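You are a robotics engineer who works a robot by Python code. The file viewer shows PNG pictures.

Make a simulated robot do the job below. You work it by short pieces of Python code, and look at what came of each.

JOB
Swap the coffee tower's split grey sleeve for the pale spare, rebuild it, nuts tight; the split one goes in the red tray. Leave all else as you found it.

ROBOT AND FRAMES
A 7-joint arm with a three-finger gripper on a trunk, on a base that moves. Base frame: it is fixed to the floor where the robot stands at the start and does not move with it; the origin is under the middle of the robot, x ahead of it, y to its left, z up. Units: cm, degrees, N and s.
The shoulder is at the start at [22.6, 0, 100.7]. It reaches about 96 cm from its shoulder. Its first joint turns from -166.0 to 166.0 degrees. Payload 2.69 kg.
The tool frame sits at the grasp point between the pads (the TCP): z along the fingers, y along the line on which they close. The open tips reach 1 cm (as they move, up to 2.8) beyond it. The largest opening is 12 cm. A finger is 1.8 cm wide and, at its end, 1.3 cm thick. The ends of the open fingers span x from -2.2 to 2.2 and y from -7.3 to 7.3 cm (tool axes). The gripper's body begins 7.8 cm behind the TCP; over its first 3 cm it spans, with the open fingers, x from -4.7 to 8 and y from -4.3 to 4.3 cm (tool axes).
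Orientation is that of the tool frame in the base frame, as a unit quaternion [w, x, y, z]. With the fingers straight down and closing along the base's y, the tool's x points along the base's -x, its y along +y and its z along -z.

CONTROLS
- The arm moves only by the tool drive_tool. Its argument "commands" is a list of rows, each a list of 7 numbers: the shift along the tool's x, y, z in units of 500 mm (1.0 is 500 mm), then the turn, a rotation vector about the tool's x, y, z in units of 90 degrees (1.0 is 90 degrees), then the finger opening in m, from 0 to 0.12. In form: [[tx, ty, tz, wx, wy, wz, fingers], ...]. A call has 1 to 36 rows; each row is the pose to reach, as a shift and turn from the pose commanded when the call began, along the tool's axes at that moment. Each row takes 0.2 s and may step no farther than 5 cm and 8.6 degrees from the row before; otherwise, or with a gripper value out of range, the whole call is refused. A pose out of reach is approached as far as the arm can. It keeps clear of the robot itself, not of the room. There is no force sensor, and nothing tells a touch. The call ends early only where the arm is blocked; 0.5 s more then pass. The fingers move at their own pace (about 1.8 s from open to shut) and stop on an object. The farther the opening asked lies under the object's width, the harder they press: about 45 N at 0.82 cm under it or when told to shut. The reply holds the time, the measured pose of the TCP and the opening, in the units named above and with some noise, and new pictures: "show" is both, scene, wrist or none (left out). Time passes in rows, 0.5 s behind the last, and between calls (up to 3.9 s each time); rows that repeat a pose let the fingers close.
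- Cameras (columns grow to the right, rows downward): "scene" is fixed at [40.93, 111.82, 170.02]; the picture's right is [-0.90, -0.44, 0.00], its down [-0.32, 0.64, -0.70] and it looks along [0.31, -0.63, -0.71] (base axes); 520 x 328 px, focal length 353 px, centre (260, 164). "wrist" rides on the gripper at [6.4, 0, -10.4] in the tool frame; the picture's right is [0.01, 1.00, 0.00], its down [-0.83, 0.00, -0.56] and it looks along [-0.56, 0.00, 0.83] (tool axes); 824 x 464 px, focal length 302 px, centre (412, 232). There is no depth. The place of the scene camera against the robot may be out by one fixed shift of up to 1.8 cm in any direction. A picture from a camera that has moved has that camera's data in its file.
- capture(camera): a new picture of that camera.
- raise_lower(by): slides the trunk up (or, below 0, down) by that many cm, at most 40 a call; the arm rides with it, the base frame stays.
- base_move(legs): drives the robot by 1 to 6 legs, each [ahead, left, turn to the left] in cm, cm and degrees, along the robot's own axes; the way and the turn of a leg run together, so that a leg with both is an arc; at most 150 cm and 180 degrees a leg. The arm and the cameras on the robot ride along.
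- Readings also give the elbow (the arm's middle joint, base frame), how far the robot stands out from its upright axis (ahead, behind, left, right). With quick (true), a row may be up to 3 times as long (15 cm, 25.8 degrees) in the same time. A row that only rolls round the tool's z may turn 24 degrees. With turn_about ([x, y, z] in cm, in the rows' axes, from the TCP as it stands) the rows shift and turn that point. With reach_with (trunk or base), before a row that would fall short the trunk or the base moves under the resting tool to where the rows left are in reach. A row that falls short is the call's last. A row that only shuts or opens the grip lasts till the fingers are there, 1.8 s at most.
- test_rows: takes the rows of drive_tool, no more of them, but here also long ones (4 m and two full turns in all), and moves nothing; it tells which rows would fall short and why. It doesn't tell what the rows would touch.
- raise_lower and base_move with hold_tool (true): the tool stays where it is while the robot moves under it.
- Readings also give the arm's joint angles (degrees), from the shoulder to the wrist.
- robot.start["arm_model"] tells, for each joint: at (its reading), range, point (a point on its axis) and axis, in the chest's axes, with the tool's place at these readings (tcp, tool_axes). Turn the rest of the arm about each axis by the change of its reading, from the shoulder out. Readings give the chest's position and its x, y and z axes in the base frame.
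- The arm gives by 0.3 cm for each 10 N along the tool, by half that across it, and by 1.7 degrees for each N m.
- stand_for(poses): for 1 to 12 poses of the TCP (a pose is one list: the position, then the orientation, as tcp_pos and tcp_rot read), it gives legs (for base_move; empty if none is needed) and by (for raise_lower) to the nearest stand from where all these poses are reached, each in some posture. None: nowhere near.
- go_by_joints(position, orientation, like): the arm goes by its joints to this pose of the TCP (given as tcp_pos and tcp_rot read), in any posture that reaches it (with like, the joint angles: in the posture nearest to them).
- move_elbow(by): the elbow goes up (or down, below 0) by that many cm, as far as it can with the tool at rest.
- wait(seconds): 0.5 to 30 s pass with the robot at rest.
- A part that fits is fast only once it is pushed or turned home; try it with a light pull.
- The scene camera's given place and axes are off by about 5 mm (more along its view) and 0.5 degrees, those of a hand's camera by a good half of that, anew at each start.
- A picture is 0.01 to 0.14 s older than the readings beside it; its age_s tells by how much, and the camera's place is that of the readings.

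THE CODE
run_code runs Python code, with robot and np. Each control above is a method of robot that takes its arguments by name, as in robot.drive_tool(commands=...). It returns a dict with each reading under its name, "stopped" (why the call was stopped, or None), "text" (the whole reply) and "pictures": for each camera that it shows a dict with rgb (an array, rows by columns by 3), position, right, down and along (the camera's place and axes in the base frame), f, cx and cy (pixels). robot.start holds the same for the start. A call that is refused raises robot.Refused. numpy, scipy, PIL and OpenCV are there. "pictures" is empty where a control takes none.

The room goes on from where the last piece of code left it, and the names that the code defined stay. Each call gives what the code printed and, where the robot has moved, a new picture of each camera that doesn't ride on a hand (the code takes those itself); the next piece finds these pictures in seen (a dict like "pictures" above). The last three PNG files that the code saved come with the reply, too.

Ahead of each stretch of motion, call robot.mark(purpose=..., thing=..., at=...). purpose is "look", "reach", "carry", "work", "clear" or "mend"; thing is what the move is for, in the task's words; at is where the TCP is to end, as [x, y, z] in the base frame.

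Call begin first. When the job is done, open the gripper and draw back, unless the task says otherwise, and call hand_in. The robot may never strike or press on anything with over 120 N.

Request:
begin()

```text
The code runs in /workdir/runs/start0.
time: 0.0
tcp_pos: [38.5, 27.23, 110.48]
tcp_rot: [0.0, 0.0, 1.0, 0.0]
grip_width: 12.0
joint angles: [8.6, 117.1, -50.3, 112.4, -47.0, 110.6, -58.1]
elbow: [53.84, -2.05, 119.36]
trunk travel left (down, up): [-58.4, 2.9]
robot x, y, heading: [-0.07, 0.16, 0.0]
stands out: [61.5, 30.6, 35.4, 30.6]
chest position: [12.53, 0.0, 100.71]
chest axes: [[1.0, 0.0, 0.0], [0.0, 1.0, 0.0], [0.0, 0.0, 1.0]]
at 0 s; pictures: scene
```

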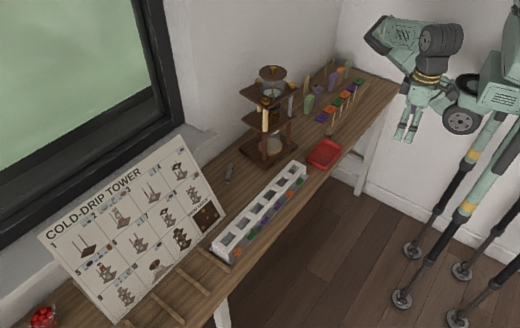

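```python
import pprint
s=robot.start
for k,v in s.items():
    if k!='pictures': print(k, v)
print({c:{k:v for k,v in p.items() if k!='rgb'} for c,p in s['pictures'].items()})
from PIL import Image
def save(p,name,scale=1,crop=None):
    im=Image.fromarray(p['rgb'] if isinstance(p,dict) else p)
    if crop: im=im.crop(crop)
    if scale!=1: im=im.resize((int(im.width*scale),int(im.height*scale)),Image.LANCZOS)
    im.save(name)
r=robot.capture(camera='scene'); sc=r['pictures']['scene']
save(sc,'sc.png',3)
r=robot.capture(camera='wrist'); w=r['pictures']['wrist']
save(w,'w.png',1.5)
print({k:v for k,v in w.items() if k!='rgb'})
```

```text
stopped None
text time: 0.0
tcp_pos: [38.5, 27.23, 110.48]
tcp_rot: [0.0, 0.0, 1.0, 0.0]
grip_width: 12.0
joint angles: [8.6, 117.1, -50.3, 112.4, -47.0, 110.6, -58.1]
elbow: [53.84, -2.05, 119.36]
trunk travel left (down, up): [-58.4, 2.9]
robot x, y, heading: [-0.07, 0.16, 0.0]
stands out: [61.5, 30.6, 35.4, 30.6]
chest position: [12.53, 0.0, 100.71]
chest axes: [[1.0, 0.0, 0.0], [0.0, 1.0, 0.0], [0.0, 0.0, 1.0]]
time 0.0
tcp_pos [38.5, 27.23, 110.48]
tcp_rot [0.0, 0.0, 1.0, 0.0]
grip_width 12.0
joint angles [8.6, 117.1, -50.3, 112.4, -47.0, 110.6, -58.1]
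elbow [53.84, -2.05, 119.36]
trunk travel left (down, up) [-58.4, 2.9]
robot x, y, heading [-0.07, 0.16, 0.0]
stands out [61.5, 30.6, 35.4, 30.6]
chest position [12.53, 0.0, 100.71]
chest axes [[1.0, 0.0, 0.0], [0.0, 1.0, 0.0], [0.0, 0.0, 1.0]]
arm_model {'at': [8.64, 117.1, -50.26, 112.41, -47.03, 110.63, -58.1], 'range': [[-164.0, 164.0], [-66.0, 124.0], [-147.0, 147.0], [2.0, 147.0], [-164.0, 164.0], [-115.0, 115.0], [-172.0, 172.0]], 'point': [[10.0, 0.0, 10.0], [10.0, 0.0, 0.0], [19.51, -1.44, 4.92], [41.08, -1.98, 18.41], [38.01, 7.82, 24.72], [25.9, 27.26, 33.35], [25.9, 27.26, 26.35]], 'axis': [[0.0, 0.0, -1.0], [-0.1502, -0.9887, 0.0], [0.8801, -0.1337, 0.4555], [-0.4423, -0.5795, 0.6845], [-0.495, 0.7942, 0.3525], [-0.8487, -0.5288, -0.0002], [0.0001, 0.0003, -1.0]], 'slides': [False, False, False, False, False, False, False], 'tcp': [25.9, 27.27, 9.81], 'tool_axes': [[-1.0, -0.0005, -0.0001], [-0.0005, 1.0, 0.0003], [0.0001, 0.0003, -1.0]]}
{'scene': {'position': array([ 40.93, 111.82, 170.02]), 'right': array([-0.8967, -0.4427,  0.    ]), 'down': array([-0.3158,  0.6395, -0.7009]), 'along': array([ 0.3103, -0.6285, -0.7132]), 'f': 353.4, 'cx': 260.0, 'cy': 164.0, 'age_s': 0.095}, 'wrist': {'position': array([ 32.09,  27.08, 120.92]), 'right': array([-5.1e-03,  1.0e+00, -8.0e-04]), 'down': array([0.8317, 0.0046, 0.5553]), 'along': array([ 0.5553,  0.0022, -0.8317]), 'f': 301.8, 'cx': 412.0, 'cy': 232.0, 'age_s': 0.027}}
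{'position': array([ 32.09,  27.08, 120.92]), 'right': array([-5.1e-03,  1.0e+00, -8.0e-04]), 'down': array([0.8317, 0.0046, 0.5553]), 'along': array([ 0.5553,  0.0022, -0.8317]), 'f': 301.8, 'cx': 412.0, 'cy': 232.0, 'age_s': 0.027}
at 0 s; pictures: sc.png, w.png
```

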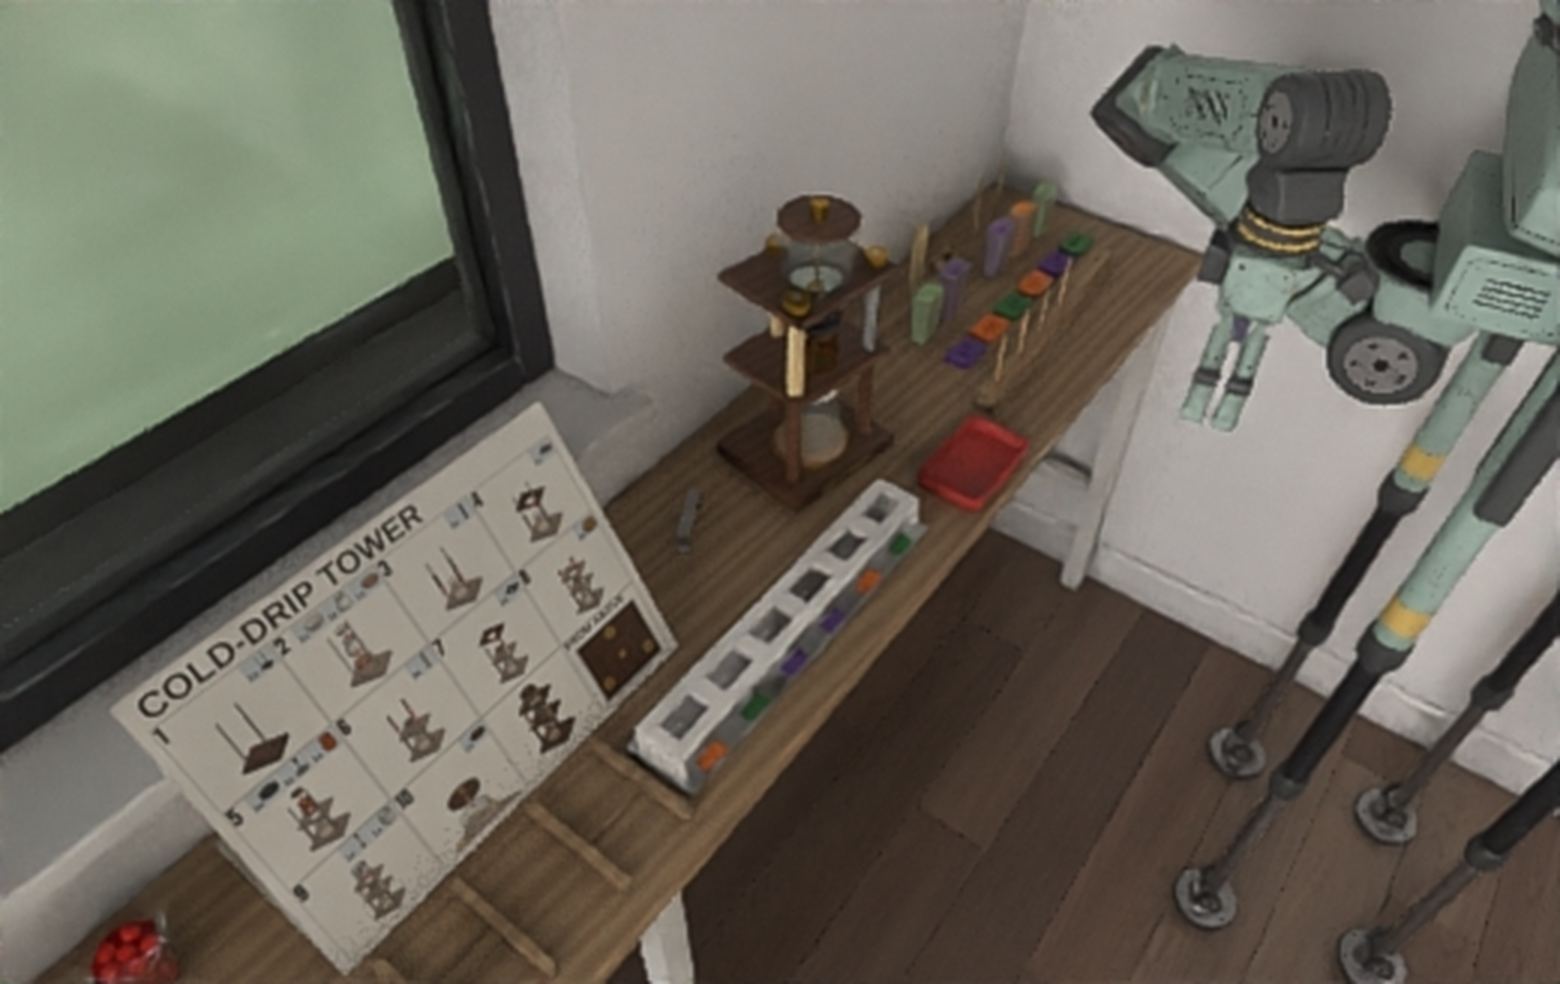

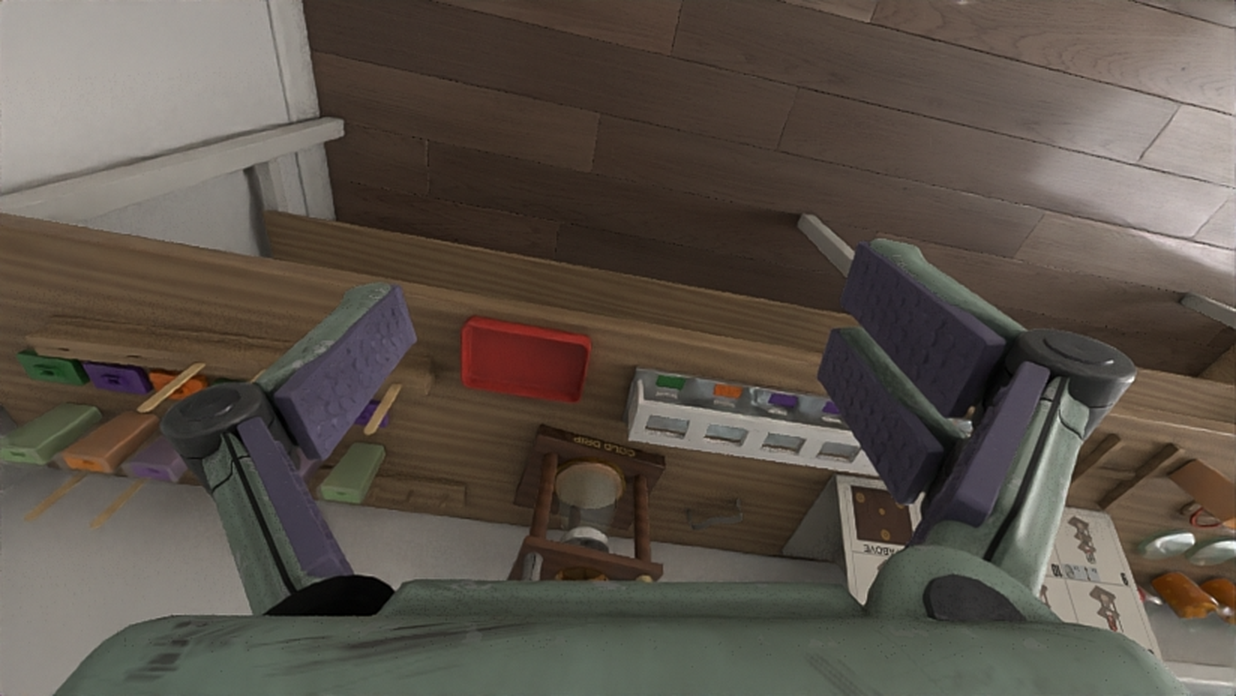

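```python
def cap(cam,n=6):
    ps=[robot.capture(camera=cam)['pictures'][cam] for i in range(n)]
    p=dict(ps[-1]); p['rgb']=np.clip(np.mean([q['rgb'].astype(float) for q in ps],0)+.5,0,255).astype(np.uint8)
    for k in ('position','right','down','along'): p[k]=np.mean([q[k] for q in ps],0)
    return p
sc0=cap('scene',12); w0=cap('wrist',8)
save(sc0,'a.png',8,(215,45,385,185))
save(sc0,'b.png',6,(25,125,235,328))
save(w0,'c.png',4,(200,190,620,400))
print(robot.capture(camera='scene')['time'])
```

```text
Traceback (most recent call last):
  File "code2", line 11, in <module>
    print(robot.capture(camera='scene')['time'])
          ~~~~~~~~~~~~~~~~~~~~~~~~~~~~~^^^^^^^^
KeyError: 'time'
at 0 s; pictures: a.png, b.png, c.png
```

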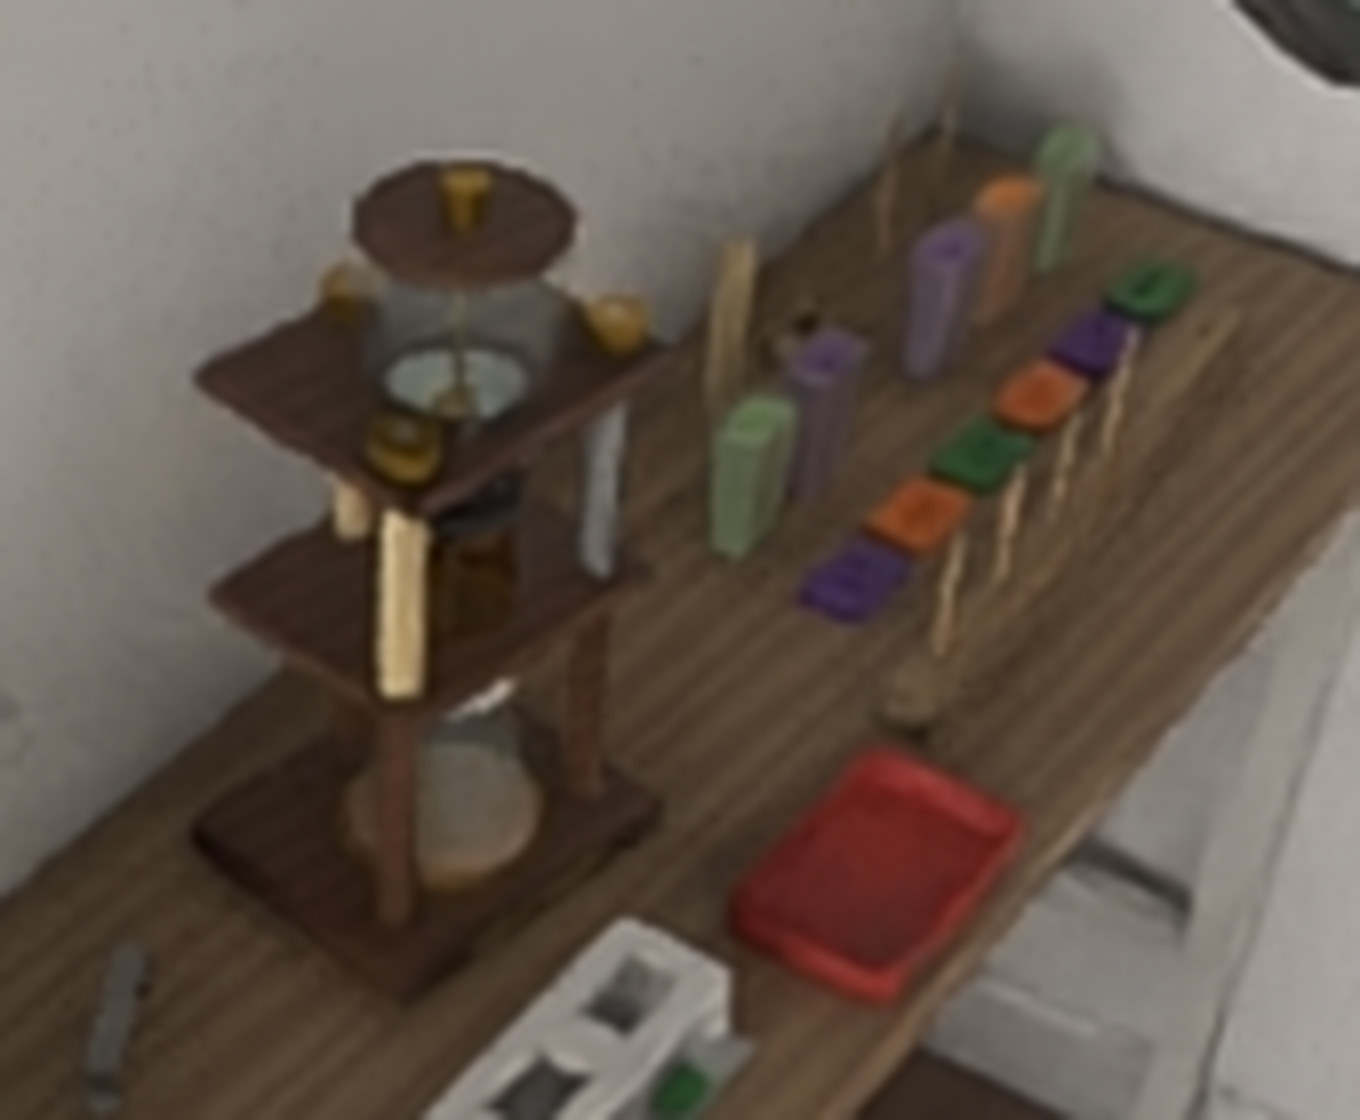

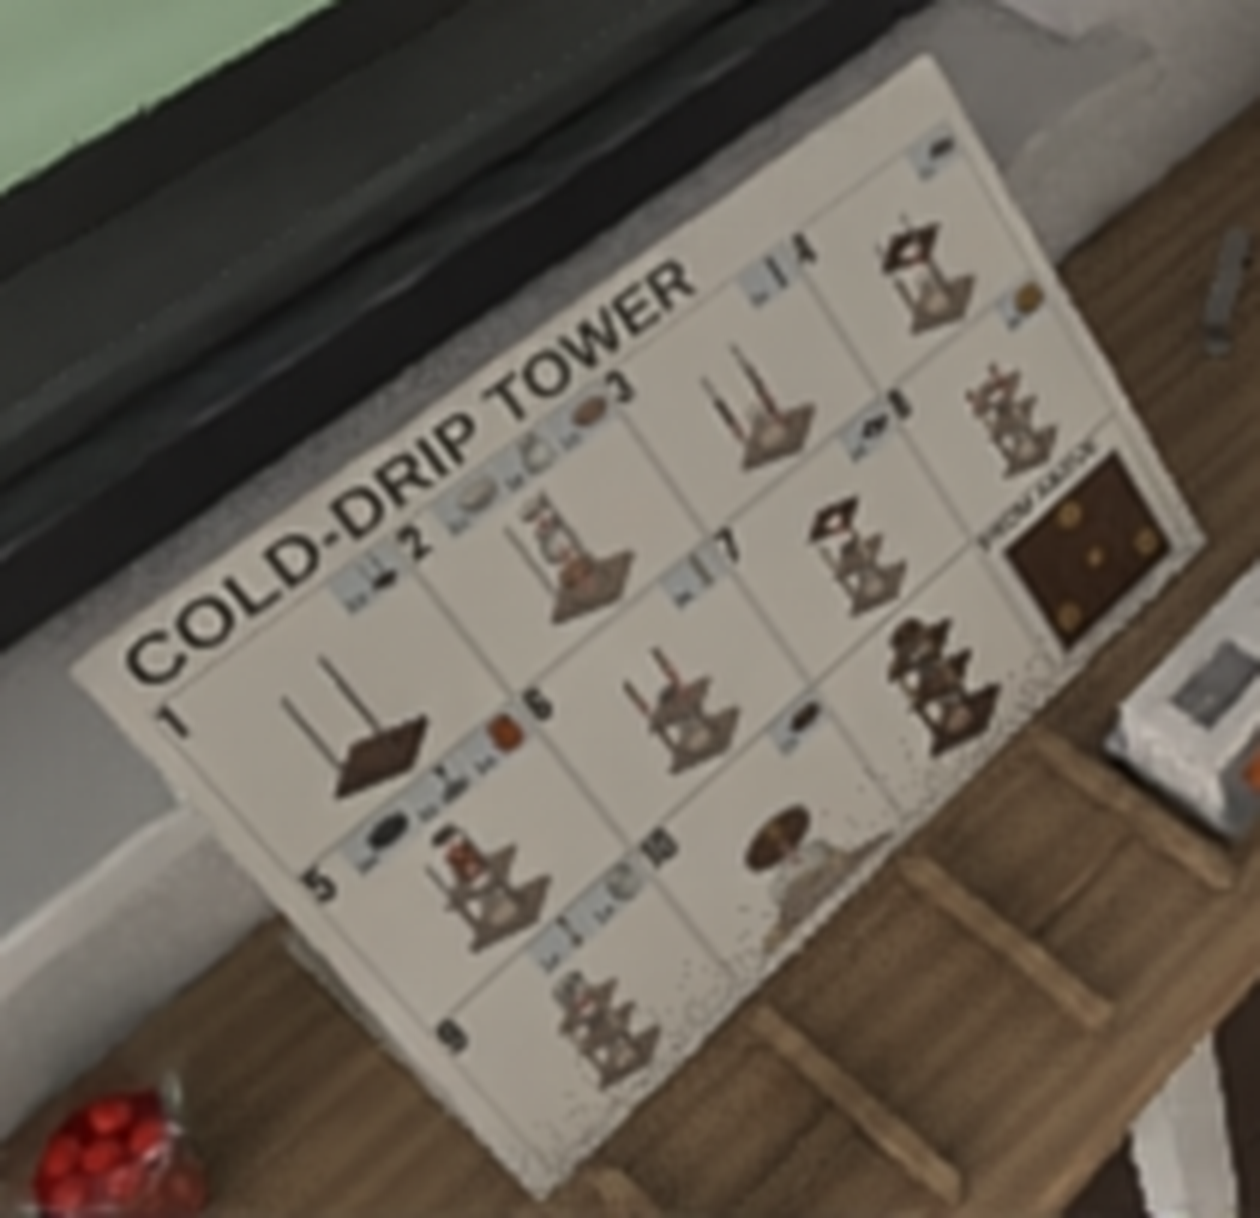

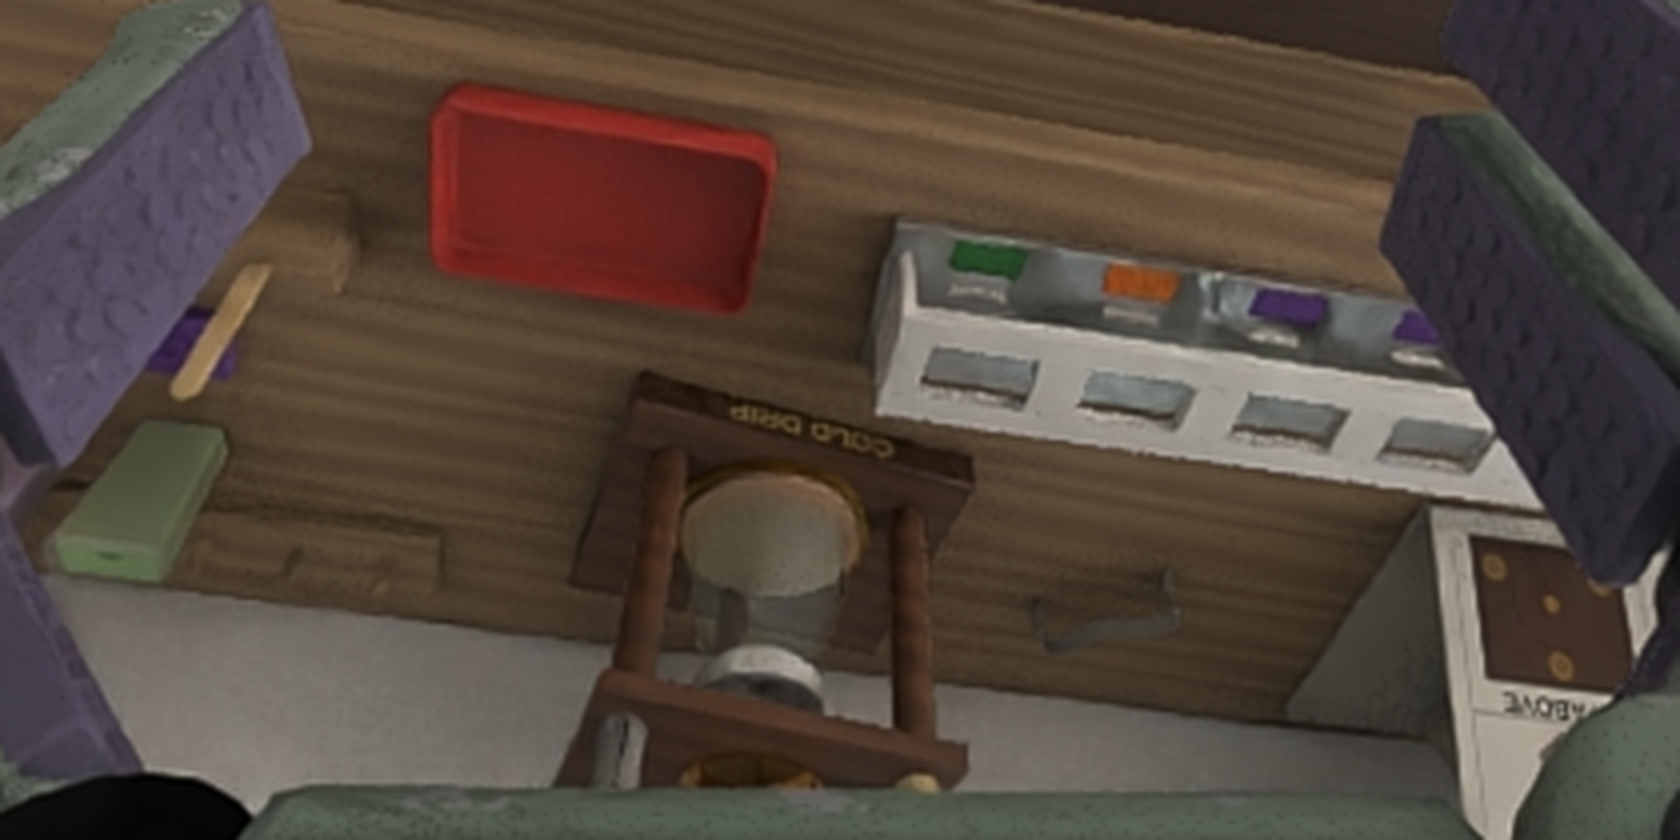

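```python
from scipy.spatial.transform import Rotation as Rot
def ray(p,u,v):
    d=p['along']+p['right']*(u-p['cx'])/p['f']+p['down']*(v-p['cy'])/p['f']
    return np.array(p['position'],float), d/np.linalg.norm(d)
def tri(*obs):
    A=np.zeros((3,3));b=np.zeros(3);rs=[]
    for p,u,v in obs:
        o,d=ray(p,u,v);M=np.eye(3)-np.outer(d,d);A+=M;b+=M@o;rs.append((M,o))
    x=np.linalg.solve(A,b)
    return x.round(2),[round(float(np.linalg.norm(M@(x-o))),2) for M,o in rs]
def onz(p,u,v,z):
    o,d=ray(p,u,v);return (o+d*(z-o[2])/d[2]).round(2)
def proj(p,X):
    d=np.array(X,float)-p['position'];z=d@p['along']
    return np.array([p['cx']+p['f']*(d@p['right'])/z,p['cy']+p['f']*(d@p['down'])/z]).T
S=lambda x,y:(sc0,215+x/8,45+y/8)
W=lambda x,y:(w0,200+x/4,190+y/4)
print('base FL top',tri(S(405,960),W(972,485)))
print('base FR top',tri(S(660,803),W(632,398)))
print('base FL bot',tri(S(405,998),W(972,457)))
print('tray near R',tri(S(1022,828),W(440,90)))
print('tray near L',tri(S(885,995),W(775,138)))
print('tray far L',tri(S(730,905),W(748,312)))
print('tray far R',tri(S(880,748),W(433,270)))
print('mid FL',tri(S(405,715),W(968,765)))
print('mid FR',tri(S(652,570),W(602,690)))
print('grey bottom',tri(S(598,570),W(622,725)))
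print('green top',tri(S(755,420),W(110,555)))
print('white corner',tri(S(630,920),W(877,412)))
```

```text
base FL top (array([77.45, 33.17, 80.98]), [0.25, 0.25])
base FR top (array([71.9 , 17.36, 80.2 ]), [0.23, 0.23])
base FL bot (array([77.38, 33.41, 79.04]), [0.08, 0.08])
tray near R (array([56.07, 11.07, 79.58]), [0.01, 0.01])
tray near L (array([58.29, 24.22, 79.54]), [0.02, 0.02])
tray far L (array([66.28, 22.95, 80.74]), [0.16, 0.16])
tray far R (array([63.72,  9.91, 80.99]), [0.26, 0.26])
mid FL (array([78.26, 32.05, 94.28]), [0.01, 0.01])
mid FR (array([73.01, 18.27, 94.24]), [0.25, 0.25])
grey bottom (array([75.31, 18.85, 94.05]), [0.41, 0.41])
green top (array([76.3 , -5.48, 85.91]), [0.0, 0.0])
white corner (array([69.08, 28.6 , 83.76]), [0.28, 0.28])
at 0 s; pictures: none, as the robot has not moved
```

```python
save(w0,'a.png',4,(0,180,300,400))
save(w0,'b.png',4,(540,230,824,464))
def vline(p,u,v,xy):
    o,d=ray(p,u,v);t=((np.array(xy)-o[:2])@d[:2])/(d[:2]@d[:2]);return (o+t*d).round(2)
print('back left base',onz(*S(195,828),80.8))
for n,(x,y) in dict(knob=(465,178),lidc=(465,222),tankb=(455,385),coaster=(450,815)).items(): print(n,vline(*S(x,y),(81,23)))
print('coaster',onz(*S(450,815),81.5))
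print('topFL',vline(*S(415,505),(78.2,32.1)))
print('pale',onz(*S(725,400),80),onz(*S(725,400),82),onz(*S(740,245),90))
print('dark thing',onz(*S(805,325),80))
print('grey thing',onz(*S(125,950),80),onz(*S(105,1100),79), tri(S(128,950),W(1050,648)),tri(S(105,1085),W(1178,622)))
for uv in [(0,143),(170,170),(300,195),(560,240),(824,285)]: print('edge',onz(w0,*uv,78.8))
for uv in [(215,333),(520,371)]: print('back edge',onz(w0,*uv,78.8))
```

```text
back left base [90.15 29.37 80.8 ]
knob [ 80.41  22.74 113.39]
lidc [ 80.37  22.72 111.48]
tankb [ 80.56  22.8  103.96]
coaster [80.25 22.67 80.12]
coaster [79.64 24.04 81.5 ]
topFL [ 77.99  32.   104.89]
pale [ 80.94 -14.77  80.  ] [ 80.06 -11.96  82.  ] [ 80.91 -14.31  90.  ]
dark thing [ 79.54 -23.75  80.  ]
grey thing [89.57 37.03 80.  ] [86.4  44.44 79.  ] (array([88.73, 38.14, 81.63]), [0.17, 0.17]) (array([86.27, 44.82, 81.29]), [0.63, 0.63])
edge [ 45.52 -30.71  78.8 ]
edge [49.4 -8.6 78.8]
edge [53.41  9.78 78.8 ]
edge [61.71 52.47 78.8 ]
edge [ 71.87 105.45  78.8 ]
back edge [ 86.72 -15.28  78.8 ]
back edge [100.55  53.55  78.8 ]
at 0 s; pictures: a.png, b.png
```

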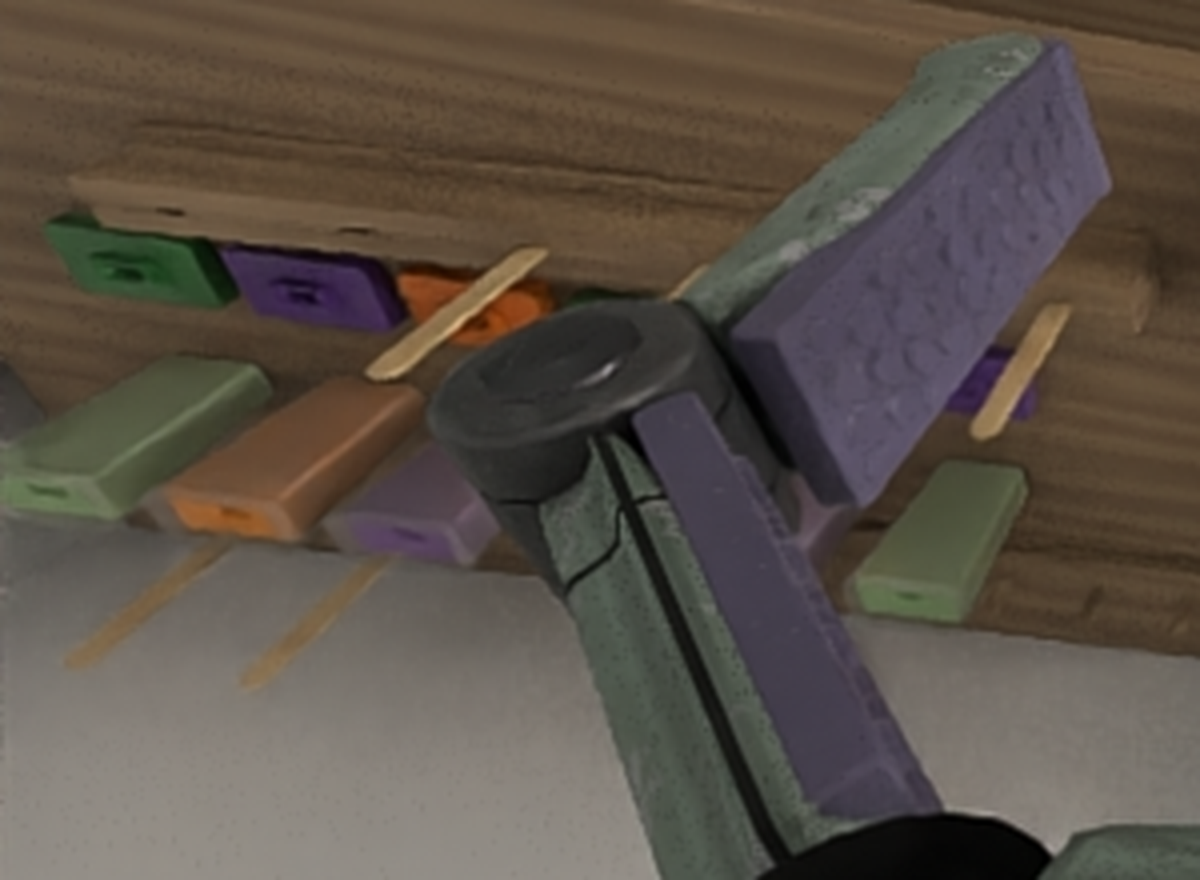

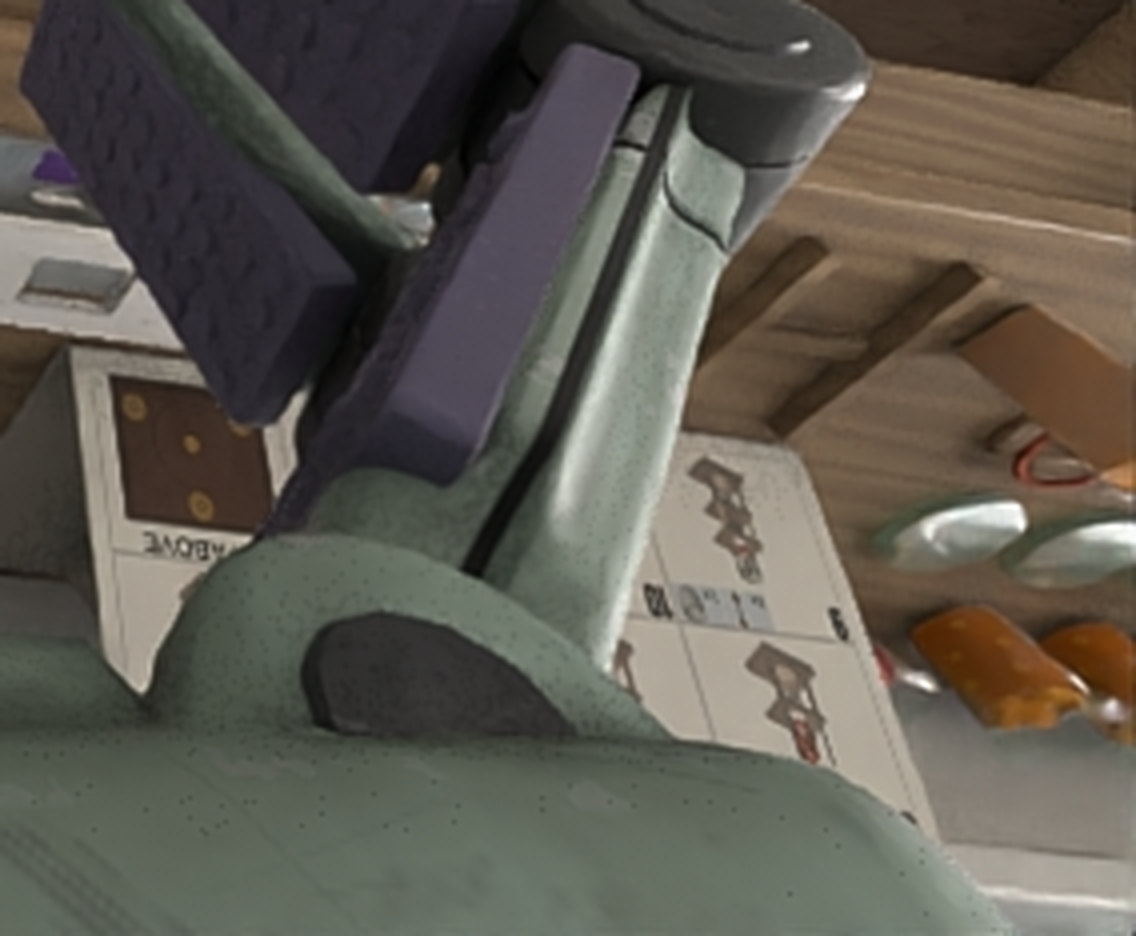

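```python
q=[0,0,1,0]
print(robot.stand_for(poses=[[81,23,126]+q,[88,21,112]+q,[81,-14,86]+q,[61,17,86]+q,[86,42,85]+q])['text'])
robot.mark(purpose='reach',thing="coffee tower",at=[53.5,35,110.5])
r=robot.base_move(legs=[[15,8,0]])
print(r['text'])
w1=cap('wrist',6)
save(w1,'a.png',1.8)
```

```text
legs: None
by: None
time: 1.7
tcp_pos: [53.62, 35.15, 110.39]
tcp_rot: [0.0, 0.002, 1.0, 0.0]
grip_width: 12.0
joint angles: [8.6, 117.1, -50.3, 112.4, -47.0, 110.6, -58.1]
elbow: [68.7, 5.82, 118.99]
trunk travel left (down, up): [-58.4, 2.9]
robot x, y, heading: [14.94, 8.19, -0.3]
stands out: [61.5, 30.6, 35.5, 30.6]
chest position: [27.56, 8.02, 100.57]
chest axes: [[1.0, -0.0039, -0.0005], [0.0039, 1.0, -0.0003], [0.0005, 0.0003, 1.0]]
at 2 s; pictures: scene, a.png
```

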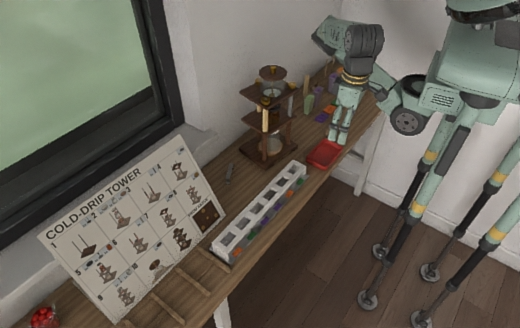

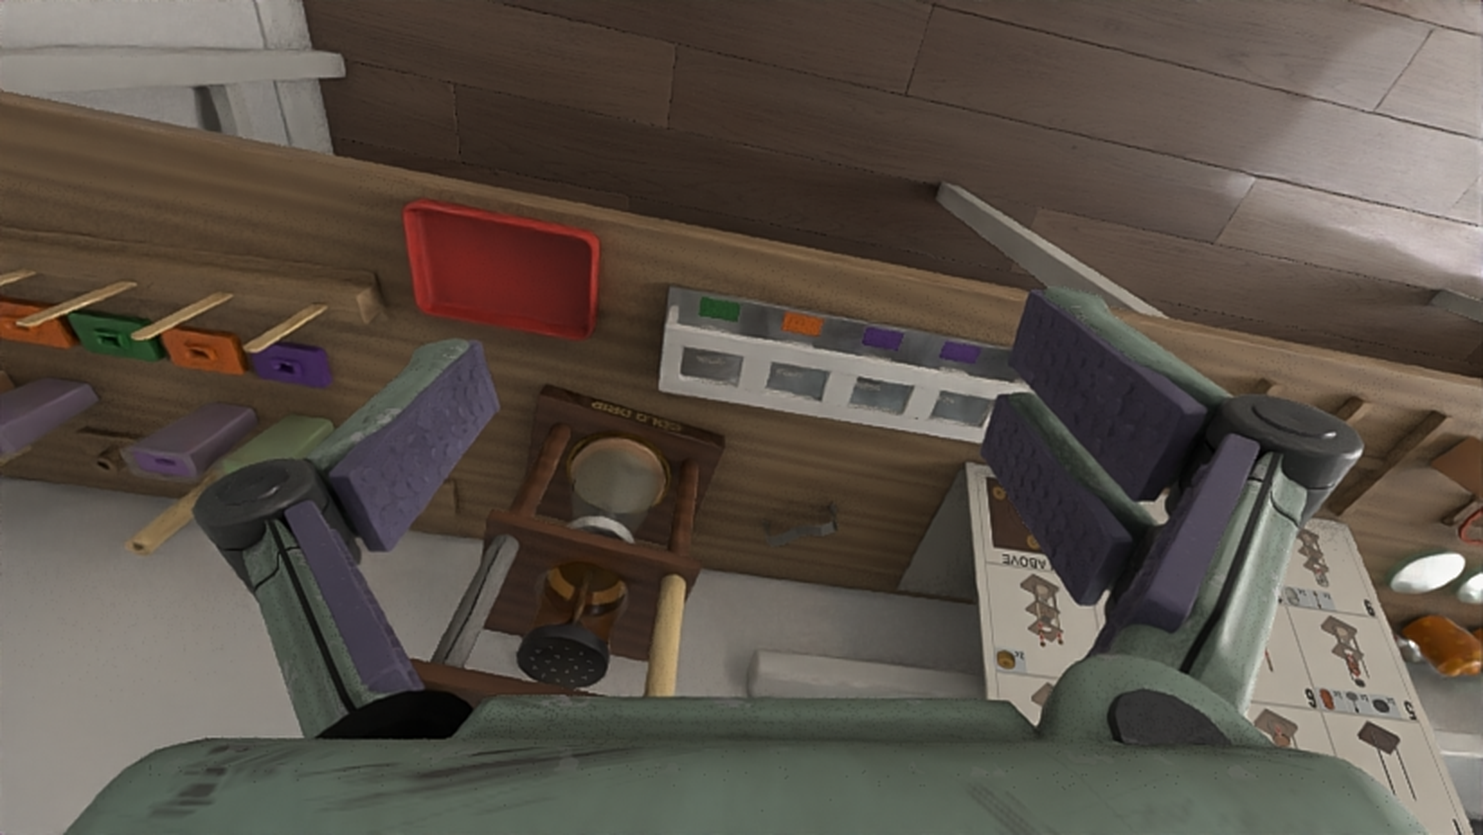

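```python
from scipy.spatial.transform import Slerp
def Rq(q): return Rot.from_quat([q[1],q[2],q[3],q[0]])
def qR(R): x,y,z,w=R.as_quat(); return [float(w),float(x),float(y),float(z)]
R0=Rq([0,0,1,0])
def down(yaw=0,pitch=0):
    # yaw about base z; pitch>0 swings the fingers forward (away from the camera side)
    return Rot.from_euler('z',yaw,degrees=True)*Rot.from_euler('y',-pitch,degrees=True)*R0
C=dict(p=np.array([53.55,35.2,110.45]),R=down(-0.25),g=0.12)
def row(p,R,g,C0=None):
    C0=C0 or C
    t=C0['R'].inv().apply(np.array(p,float)-C0['p'])/50
    w=(C0['R'].inv()*R).as_rotvec(degrees=True)/90
    return [float(x) for x in (*t,*w,g)]
def test(*poses):
    r=robot.test_rows(commands=[row(p,R,.1) for p,R in poses]); print(r['text'])
test(([64,25,124],down(0)),([81,23,116],down(-19)),([81,23,126],down(-19)),([88,21,112],down(-19)),([81,-14,110],down(-11)),([81,-14,86],down(-11)),([61,17,100],down(-11)),([61,17,84],down(-11)),([86,42,110],down(-11)),([86,42,84],down(-11)))
save(w1,'a.png',5,(200,190,480,400))
save(w1,'b.png',5,(520,250,824,464))
```

```text
would fall short: row 1, 2, 3, 4, 8 (row 1: joint 2, 6 at its end (1 is at the shoulder); short by 10.2 cm and 0.0 degrees; another posture of the arm reaches the last pose; with reach_with the robot looks for a place from which the rows are in reach)
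at 2 s; pictures: scene, a.png, b.png
```

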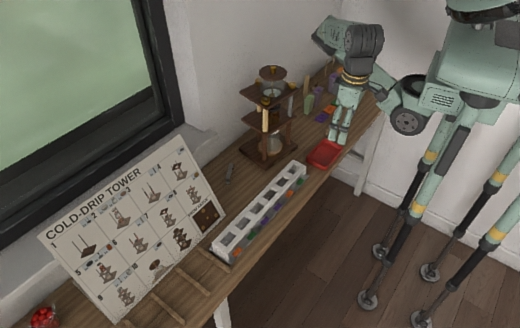

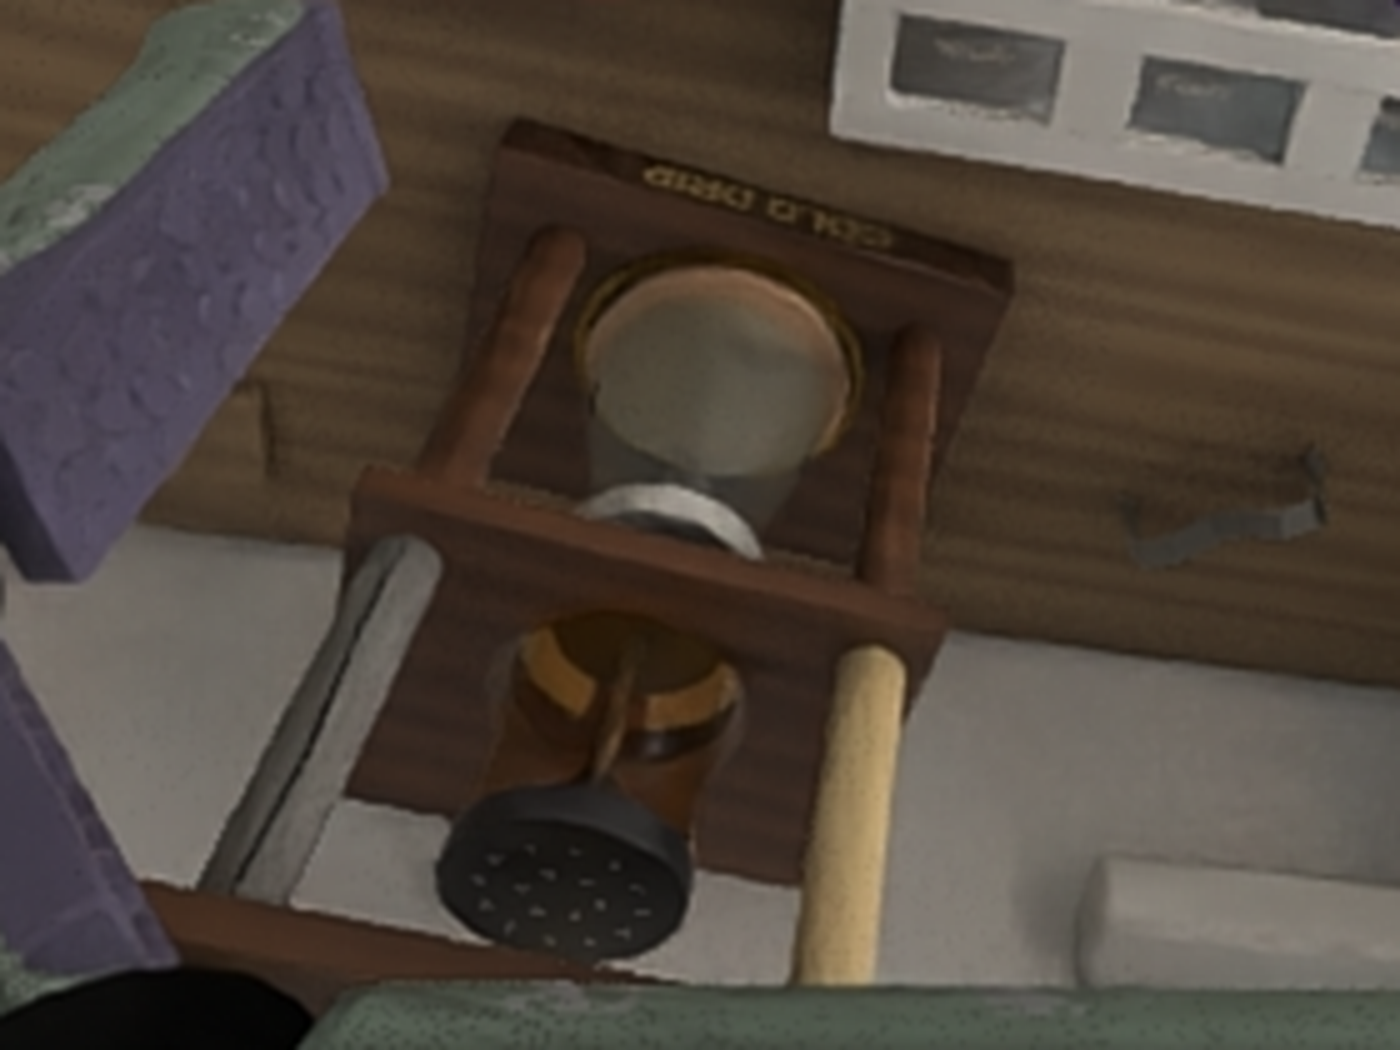

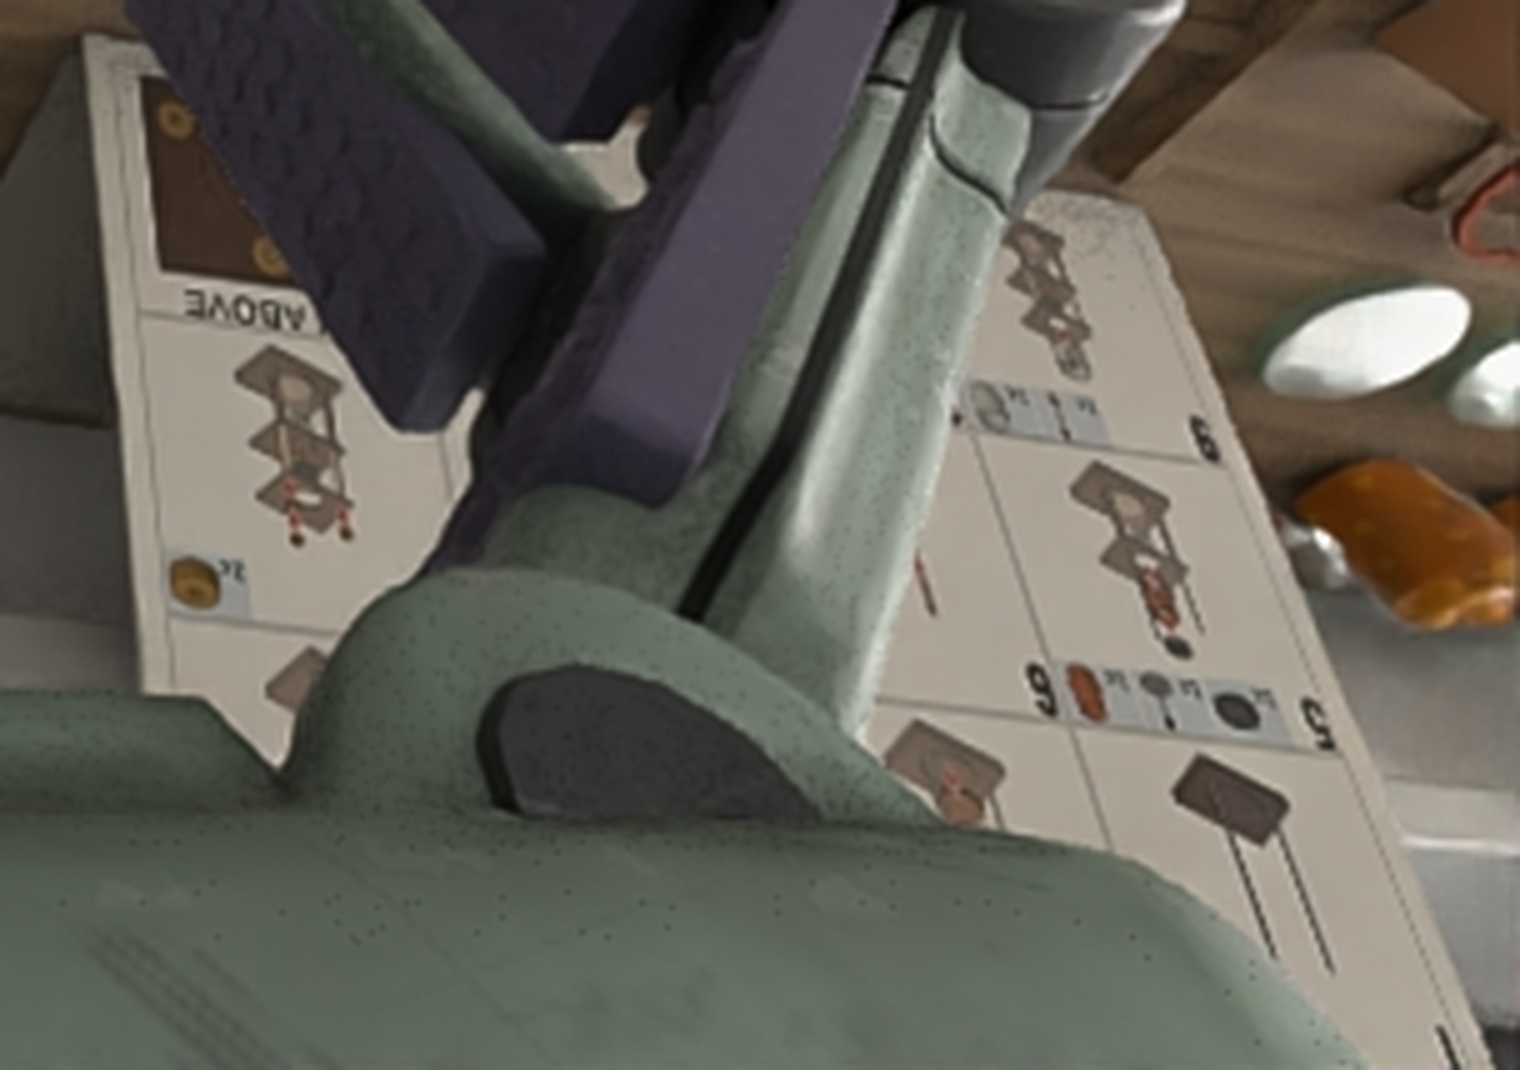

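```python
from scipy.optimize import least_squares
AM=robot.start['arm_model']; AT=np.array(AM['at']); PT=np.array(AM['point']); AX=np.array(AM['axis']); AX/=np.linalg.norm(AX,axis=1)[:,None]; RG=np.array(AM['range'])
def fk(q,chest):
    R=np.eye(3);t=np.zeros(3);pts=[]
    for i in range(7):
        pts.append(R@PT[i]+t+chest)
        Ri=Rot.from_rotvec(AX[i]*np.radians(q[i]-AT[i])).as_matrix()
        t=t+R@(PT[i]-Ri@PT[i]);R=R@Ri
    return R@np.array(AM['tcp'])+t+chest, Rot.from_matrix(R@np.array(AM['tool_axes']).T), np.array(pts)
def ik(p,R,q0,chest,m=1):
    def f(q):
        a,b,_=fk(q,chest);return np.r_[a-p,(b*R.inv()).as_rotvec()*30,(q-q0)*0.002]
    s=least_squares(f,np.clip(q0,RG[:,0]+m+.01,RG[:,1]-m-.01),bounds=(RG[:,0]+m,RG[:,1]-m))
    return s.x.round(1),round(float(np.linalg.norm(s.fun[:6])),2),fk(s.x,chest)[2][3].round(1)
ch=np.array([27.5,8.05,103.5])
for p,R in [([81,23,113],down(-19)),([81,23,115],down(-19)),([81,23,117],down(-19)),([81,23,120],down(-19,15)),([81,23,122],down(-19,25)),([75,19,118],down(-19,10)),([75,19,120],down(-19,20)),([66,25,119],down(-19,15)),([66,25,122],down(-19,25)),([87,21,110],down(-19)),([75,19,110],down(-19)),([79,30,110],down(-19)),([81,-14,88],down(-11,15)),([61,17,84],down(-11)),([86,42,84],down(-11,20))]:
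    print(p,ik(np.array(p),R,AT,ch))
print('top plate',[onz(*S(*a),105) for a in [(195,372),(412,498),(668,345)]])
print('nuts',[onz(*S(*a),106.5) for a in [(405,435),(617,312),(345,278)]])
W1=lambda x,y:(w1,200+x/5,190+y/5)
print('baseFL',tri(W1(1013,292),W(972,485),S(405,960)),'baseFR',tri(W1(502,147),W(632,398),S(660,803)))
print('midFL',tri(W1(945,635),W(968,765)),'midFR',tri(W1(352,498),W(602,690)))
print('spare top',tri((w1,138/1.8,547/1.8),S(738,245)))
print('dark',tri((w1,104/1.8,462/1.8),S(805,322)))
```

```text
[81, 23, 113] (array([ 31.5, 115.6, -64.2,  88.2, -62.7, 114. , -92.4]), 0.0, array([ 66.3,  -5.9, 120.4]))
[81, 23, 115] (array([ 31.5, 119.1, -65.2,  85.1, -60.3, 114. , -94.5]), 0.0, array([ 65.4,  -5.3, 122.3]))
[81, 23, 117] (array([ 31.6, 122.8, -66.7,  81.8, -57.7, 114. , -96.8]), 0.0, array([ 64.3,  -4.6, 124.2]))
[81, 23, 120] (array([ 32.9, 123. , -59.6,  89.1, -70.1, 114. , -94.1]), 1.02, array([ 63.7,  -5.3, 124.6]))
[81, 23, 122] (array([ 33.7, 123. , -56. ,  94.1, -78.3, 114. , -93.4]), 1.79, array([ 63.4,  -5.7, 124.8]))
[75, 19, 118] (array([ 43.7, 122.6, -54.1,  99.3, -59.1, 114. , -89.8]), 0.0, array([ 60.6, -10.1, 124.6]))
[75, 19, 120] (array([ 44.6, 123. , -50. , 103.7, -66.3, 114. , -88.8]), 0.9, array([ 60. , -10.4, 125. ]))
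[66, 25, 119] (array([ 36.7, 123. , -45.9, 110.3, -55.5, 114. , -70.1]), 1.98, array([ 62.2,  -7.2, 125.2]))
[66, 25, 122] (array([ 39. , 123. , -41.5, 114. , -62.3, 114. , -71.8]), 4.85, array([ 61.3,  -8.2, 125.3]))
[87, 21, 110] (array([  29.5,  111.3,  -67.6,   81. ,  -70.6,  114. , -101.1]), 0.0, array([ 67.9,  -5.4, 117.8]))
[75, 19, 110] (array([ 41. , 109.4, -57.1, 105.3, -60. , 114. , -84.4]), 0.0, array([ 64.6, -11.6, 117.3]))
[79, 30, 110] (array([ 21.4, 110.7, -64.1,  90.4, -67.1, 114. , -82.2]), 0.0, array([ 69.5,  -1.1, 117.6]))
[81, -14, 88] (array([  87.7,   92.8,  -80.5,  117.2,  -93. ,   85.8, -139.1]), 0.0, array([ 42.4, -27.7, 105.8]))
[61, 17, 84] (array([ 51.6,  87.9, -80.2, 146. , -80.9,  97.8, -74.1]), 1.84, array([ 62.6, -18. , 102.8]))
[86, 42, 84] (array([  5.9, 100.8, -96.2,  94.7, -99.5,  86.4, -79.6]), 0.0, array([ 73.1,   7.9, 109.9]))
top plate [array([ 89.74,  28.02, 105.  ]), array([ 78.22,  31.79, 105.  ]), array([ 73.33,  17.76, 105.  ])]
nuts [array([ 79.34,  30.12, 106.5 ]), array([ 75.33,  18.64, 106.5 ]), array([ 86.33,  21.26, 106.5 ])]
baseFL (array([77.31, 33.31, 81.01]), [0.28, 0.16, 0.38]) baseFR (array([71.92, 17.41, 80.22]), [0.09, 0.24, 0.23])
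midFL (array([78.35, 32.06, 94.24]), [0.01, 0.01]) midFR (array([73.09, 18.11, 94.51]), [0.07, 0.07])
spare top (array([ 81.31, -15.18,  89.32]), [0.09, 0.09])
dark (array([ 80.48, -27.22,  78.51]), [0.51, 0.51])
at 2 s; pictures: none, as the robot has not moved
```

```python
LAST={}
def note(r):
    LAST.update({k:r[k] for k in r if k not in('pictures',)})
    R=Rq(r['tcp_rot']); e=(R*C['R'].inv()).as_rotvec(degrees=True)
    print('t',r['time'],'stop',r['stopped'],'tcp',r['tcp_pos'],'err',(np.array(r['tcp_pos'])-C['p']).round(2),e.round(1),'grip',r['grip_width'],'q',r['joint angles'],'elb',r['elbow'],'trunk',r['trunk travel left (down, up)'][1])
    if r['stopped']: print(r['text'])
def plan(wps,T=0.4,wmax=38,rollmax=38):
    # wps: dicts p,R,g,v ; returns poses at 0.2 s
    dt=0.02;p,R,g=C['p'].copy(),C['R'],C['g'];P=[p];Q=[R.as_quat()];G=[g]
    for w in wps:
        p2=np.array(w.get('p',p),float);R2=w.get('R',R);g2=w.get('g',g)
        rv=(R.inv()*R2).as_rotvec();ang=np.degrees(np.linalg.norm(rv))
        dur=max(np.linalg.norm(p2-p)/w.get('v',18),ang/w.get('w',wmax),w.get('t',0),dt)
        n=int(np.ceil(dur/dt))
        for i in range(1,n+1):
            s=i/n;P.append(p+(p2-p)*s);q=(R*Rot.from_rotvec(rv*s)).as_quat()
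            if q@Q[-1]<0:q=-q
            Q.append(q);G.append(g2)
        p,R,g=p2,R2,g2
    k=max(1,int(T/dt));P=np.array(P);Q=np.array(Q)
    def sm(A):
        A=np.r_[np.repeat(A[:1],k-1,0),A,np.repeat(A[-1:],k-1,0)]
        return np.array([np.convolve(A[:,j],np.ones(k)/k,'valid') for j in range(A.shape[1])]).T
    P=sm(P);Q=sm(Q);G=G[:1]*(k//2)+G+G[-1:]*k
    n=int(np.ceil((len(P)-1)/10));idx=np.round(np.arange(1,n+1)*(len(P)-1)/n).astype(int)
    return [(P[i],Rot.from_quat(Q[i]),G[i]) for i in idx]
def run(poses,**kw):
    r=None
    nc=int(np.ceil(len(poses)/36));sz=int(np.ceil(len(poses)/nc))
    for i in range(0,len(poses),sz):
        ps=poses[i:i+sz]
        r=robot.drive_tool(commands=[row(*a) for a in ps],**kw)
        C.update(p=np.array(ps[-1][0]),R=ps[-1][1],g=ps[-1][2]);note(r)
        if r['stopped'] or np.linalg.norm(np.array(r['tcp_pos'])-C['p'])>1.0: 
            print('OFF PATH');print(r['text']);raise RuntimeError('off path')
    return r
def check(poses):
    st=max(1,int(np.ceil(len(poses)/36)));ps=poses[::-1][::st][::-1]
    t=robot.test_rows(commands=[row(*a) for a in ps])['text'];return t
def go(*wps,T=0.4,chk=True,**kw):
    ps=plan(wps,T)
    if chk:
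        t=check(ps)
        if 'would fall short: row' in t: print(t);raise RuntimeError('not reachable')
    return run(ps,**kw)
a=robot.capture(camera='wrist')['pictures']['wrist'];b=robot.capture(camera='wrist')['pictures']['wrist']
print('noise',np.abs(a['rgb'].astype(int)-b['rgb']).mean(),a['position'],b['position'])
robot.mark(purpose='reach',thing="coffee tower's lid",at=[67,27,116])
r=robot.raise_lower(by=2.9);C['p'][2]+=2.9;note(r)
ps=plan([dict(p=[67,27,116],R=down(-19),g=0.12)]);print(len(ps),check(ps))
```

```text
noise 6.121263321615891 [ 47.26  35.06 120.85] [ 47.26  35.06 120.85]
t 2.7 stop None tcp [53.74, 35.07, 113.39] err [ 0.19 -0.13  0.04] [0. 0. 0.] grip 12.0 q [8.7, 117.2, -50.3, 112.3, -47.0, 110.6, -58.2] elb [68.7, 5.89, 121.74] trunk 0.0
7 every row is in reach
at 3 s; pictures: scene
```

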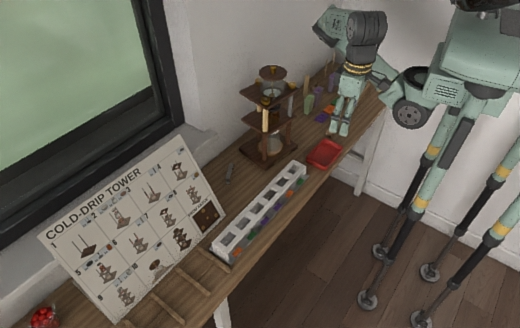

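```python
C['p']=np.array([53.67,35.11,113.37]);C['R']=down(-0.25)
go(dict(p=[67,27,116],R=down(-19),g=0.12))
w2=cap('wrist',10)
save(w2,'a.png',1.8)
save(w2,'b.png',6,(300,200,530,400))
```

```text
t 4.7 stop None tcp [66.91, 27.23, 116.13] err [-0.09  0.23  0.13] [-0.2  0.  -0. ] grip 12.0 q [28.7, 117.7, -51.8, 103.2, -50.3, 115.4, -67.8] elb [65.74, -4.39, 122.19] trunk 0.0
at 5 s; pictures: scene, a.png, b.png
```

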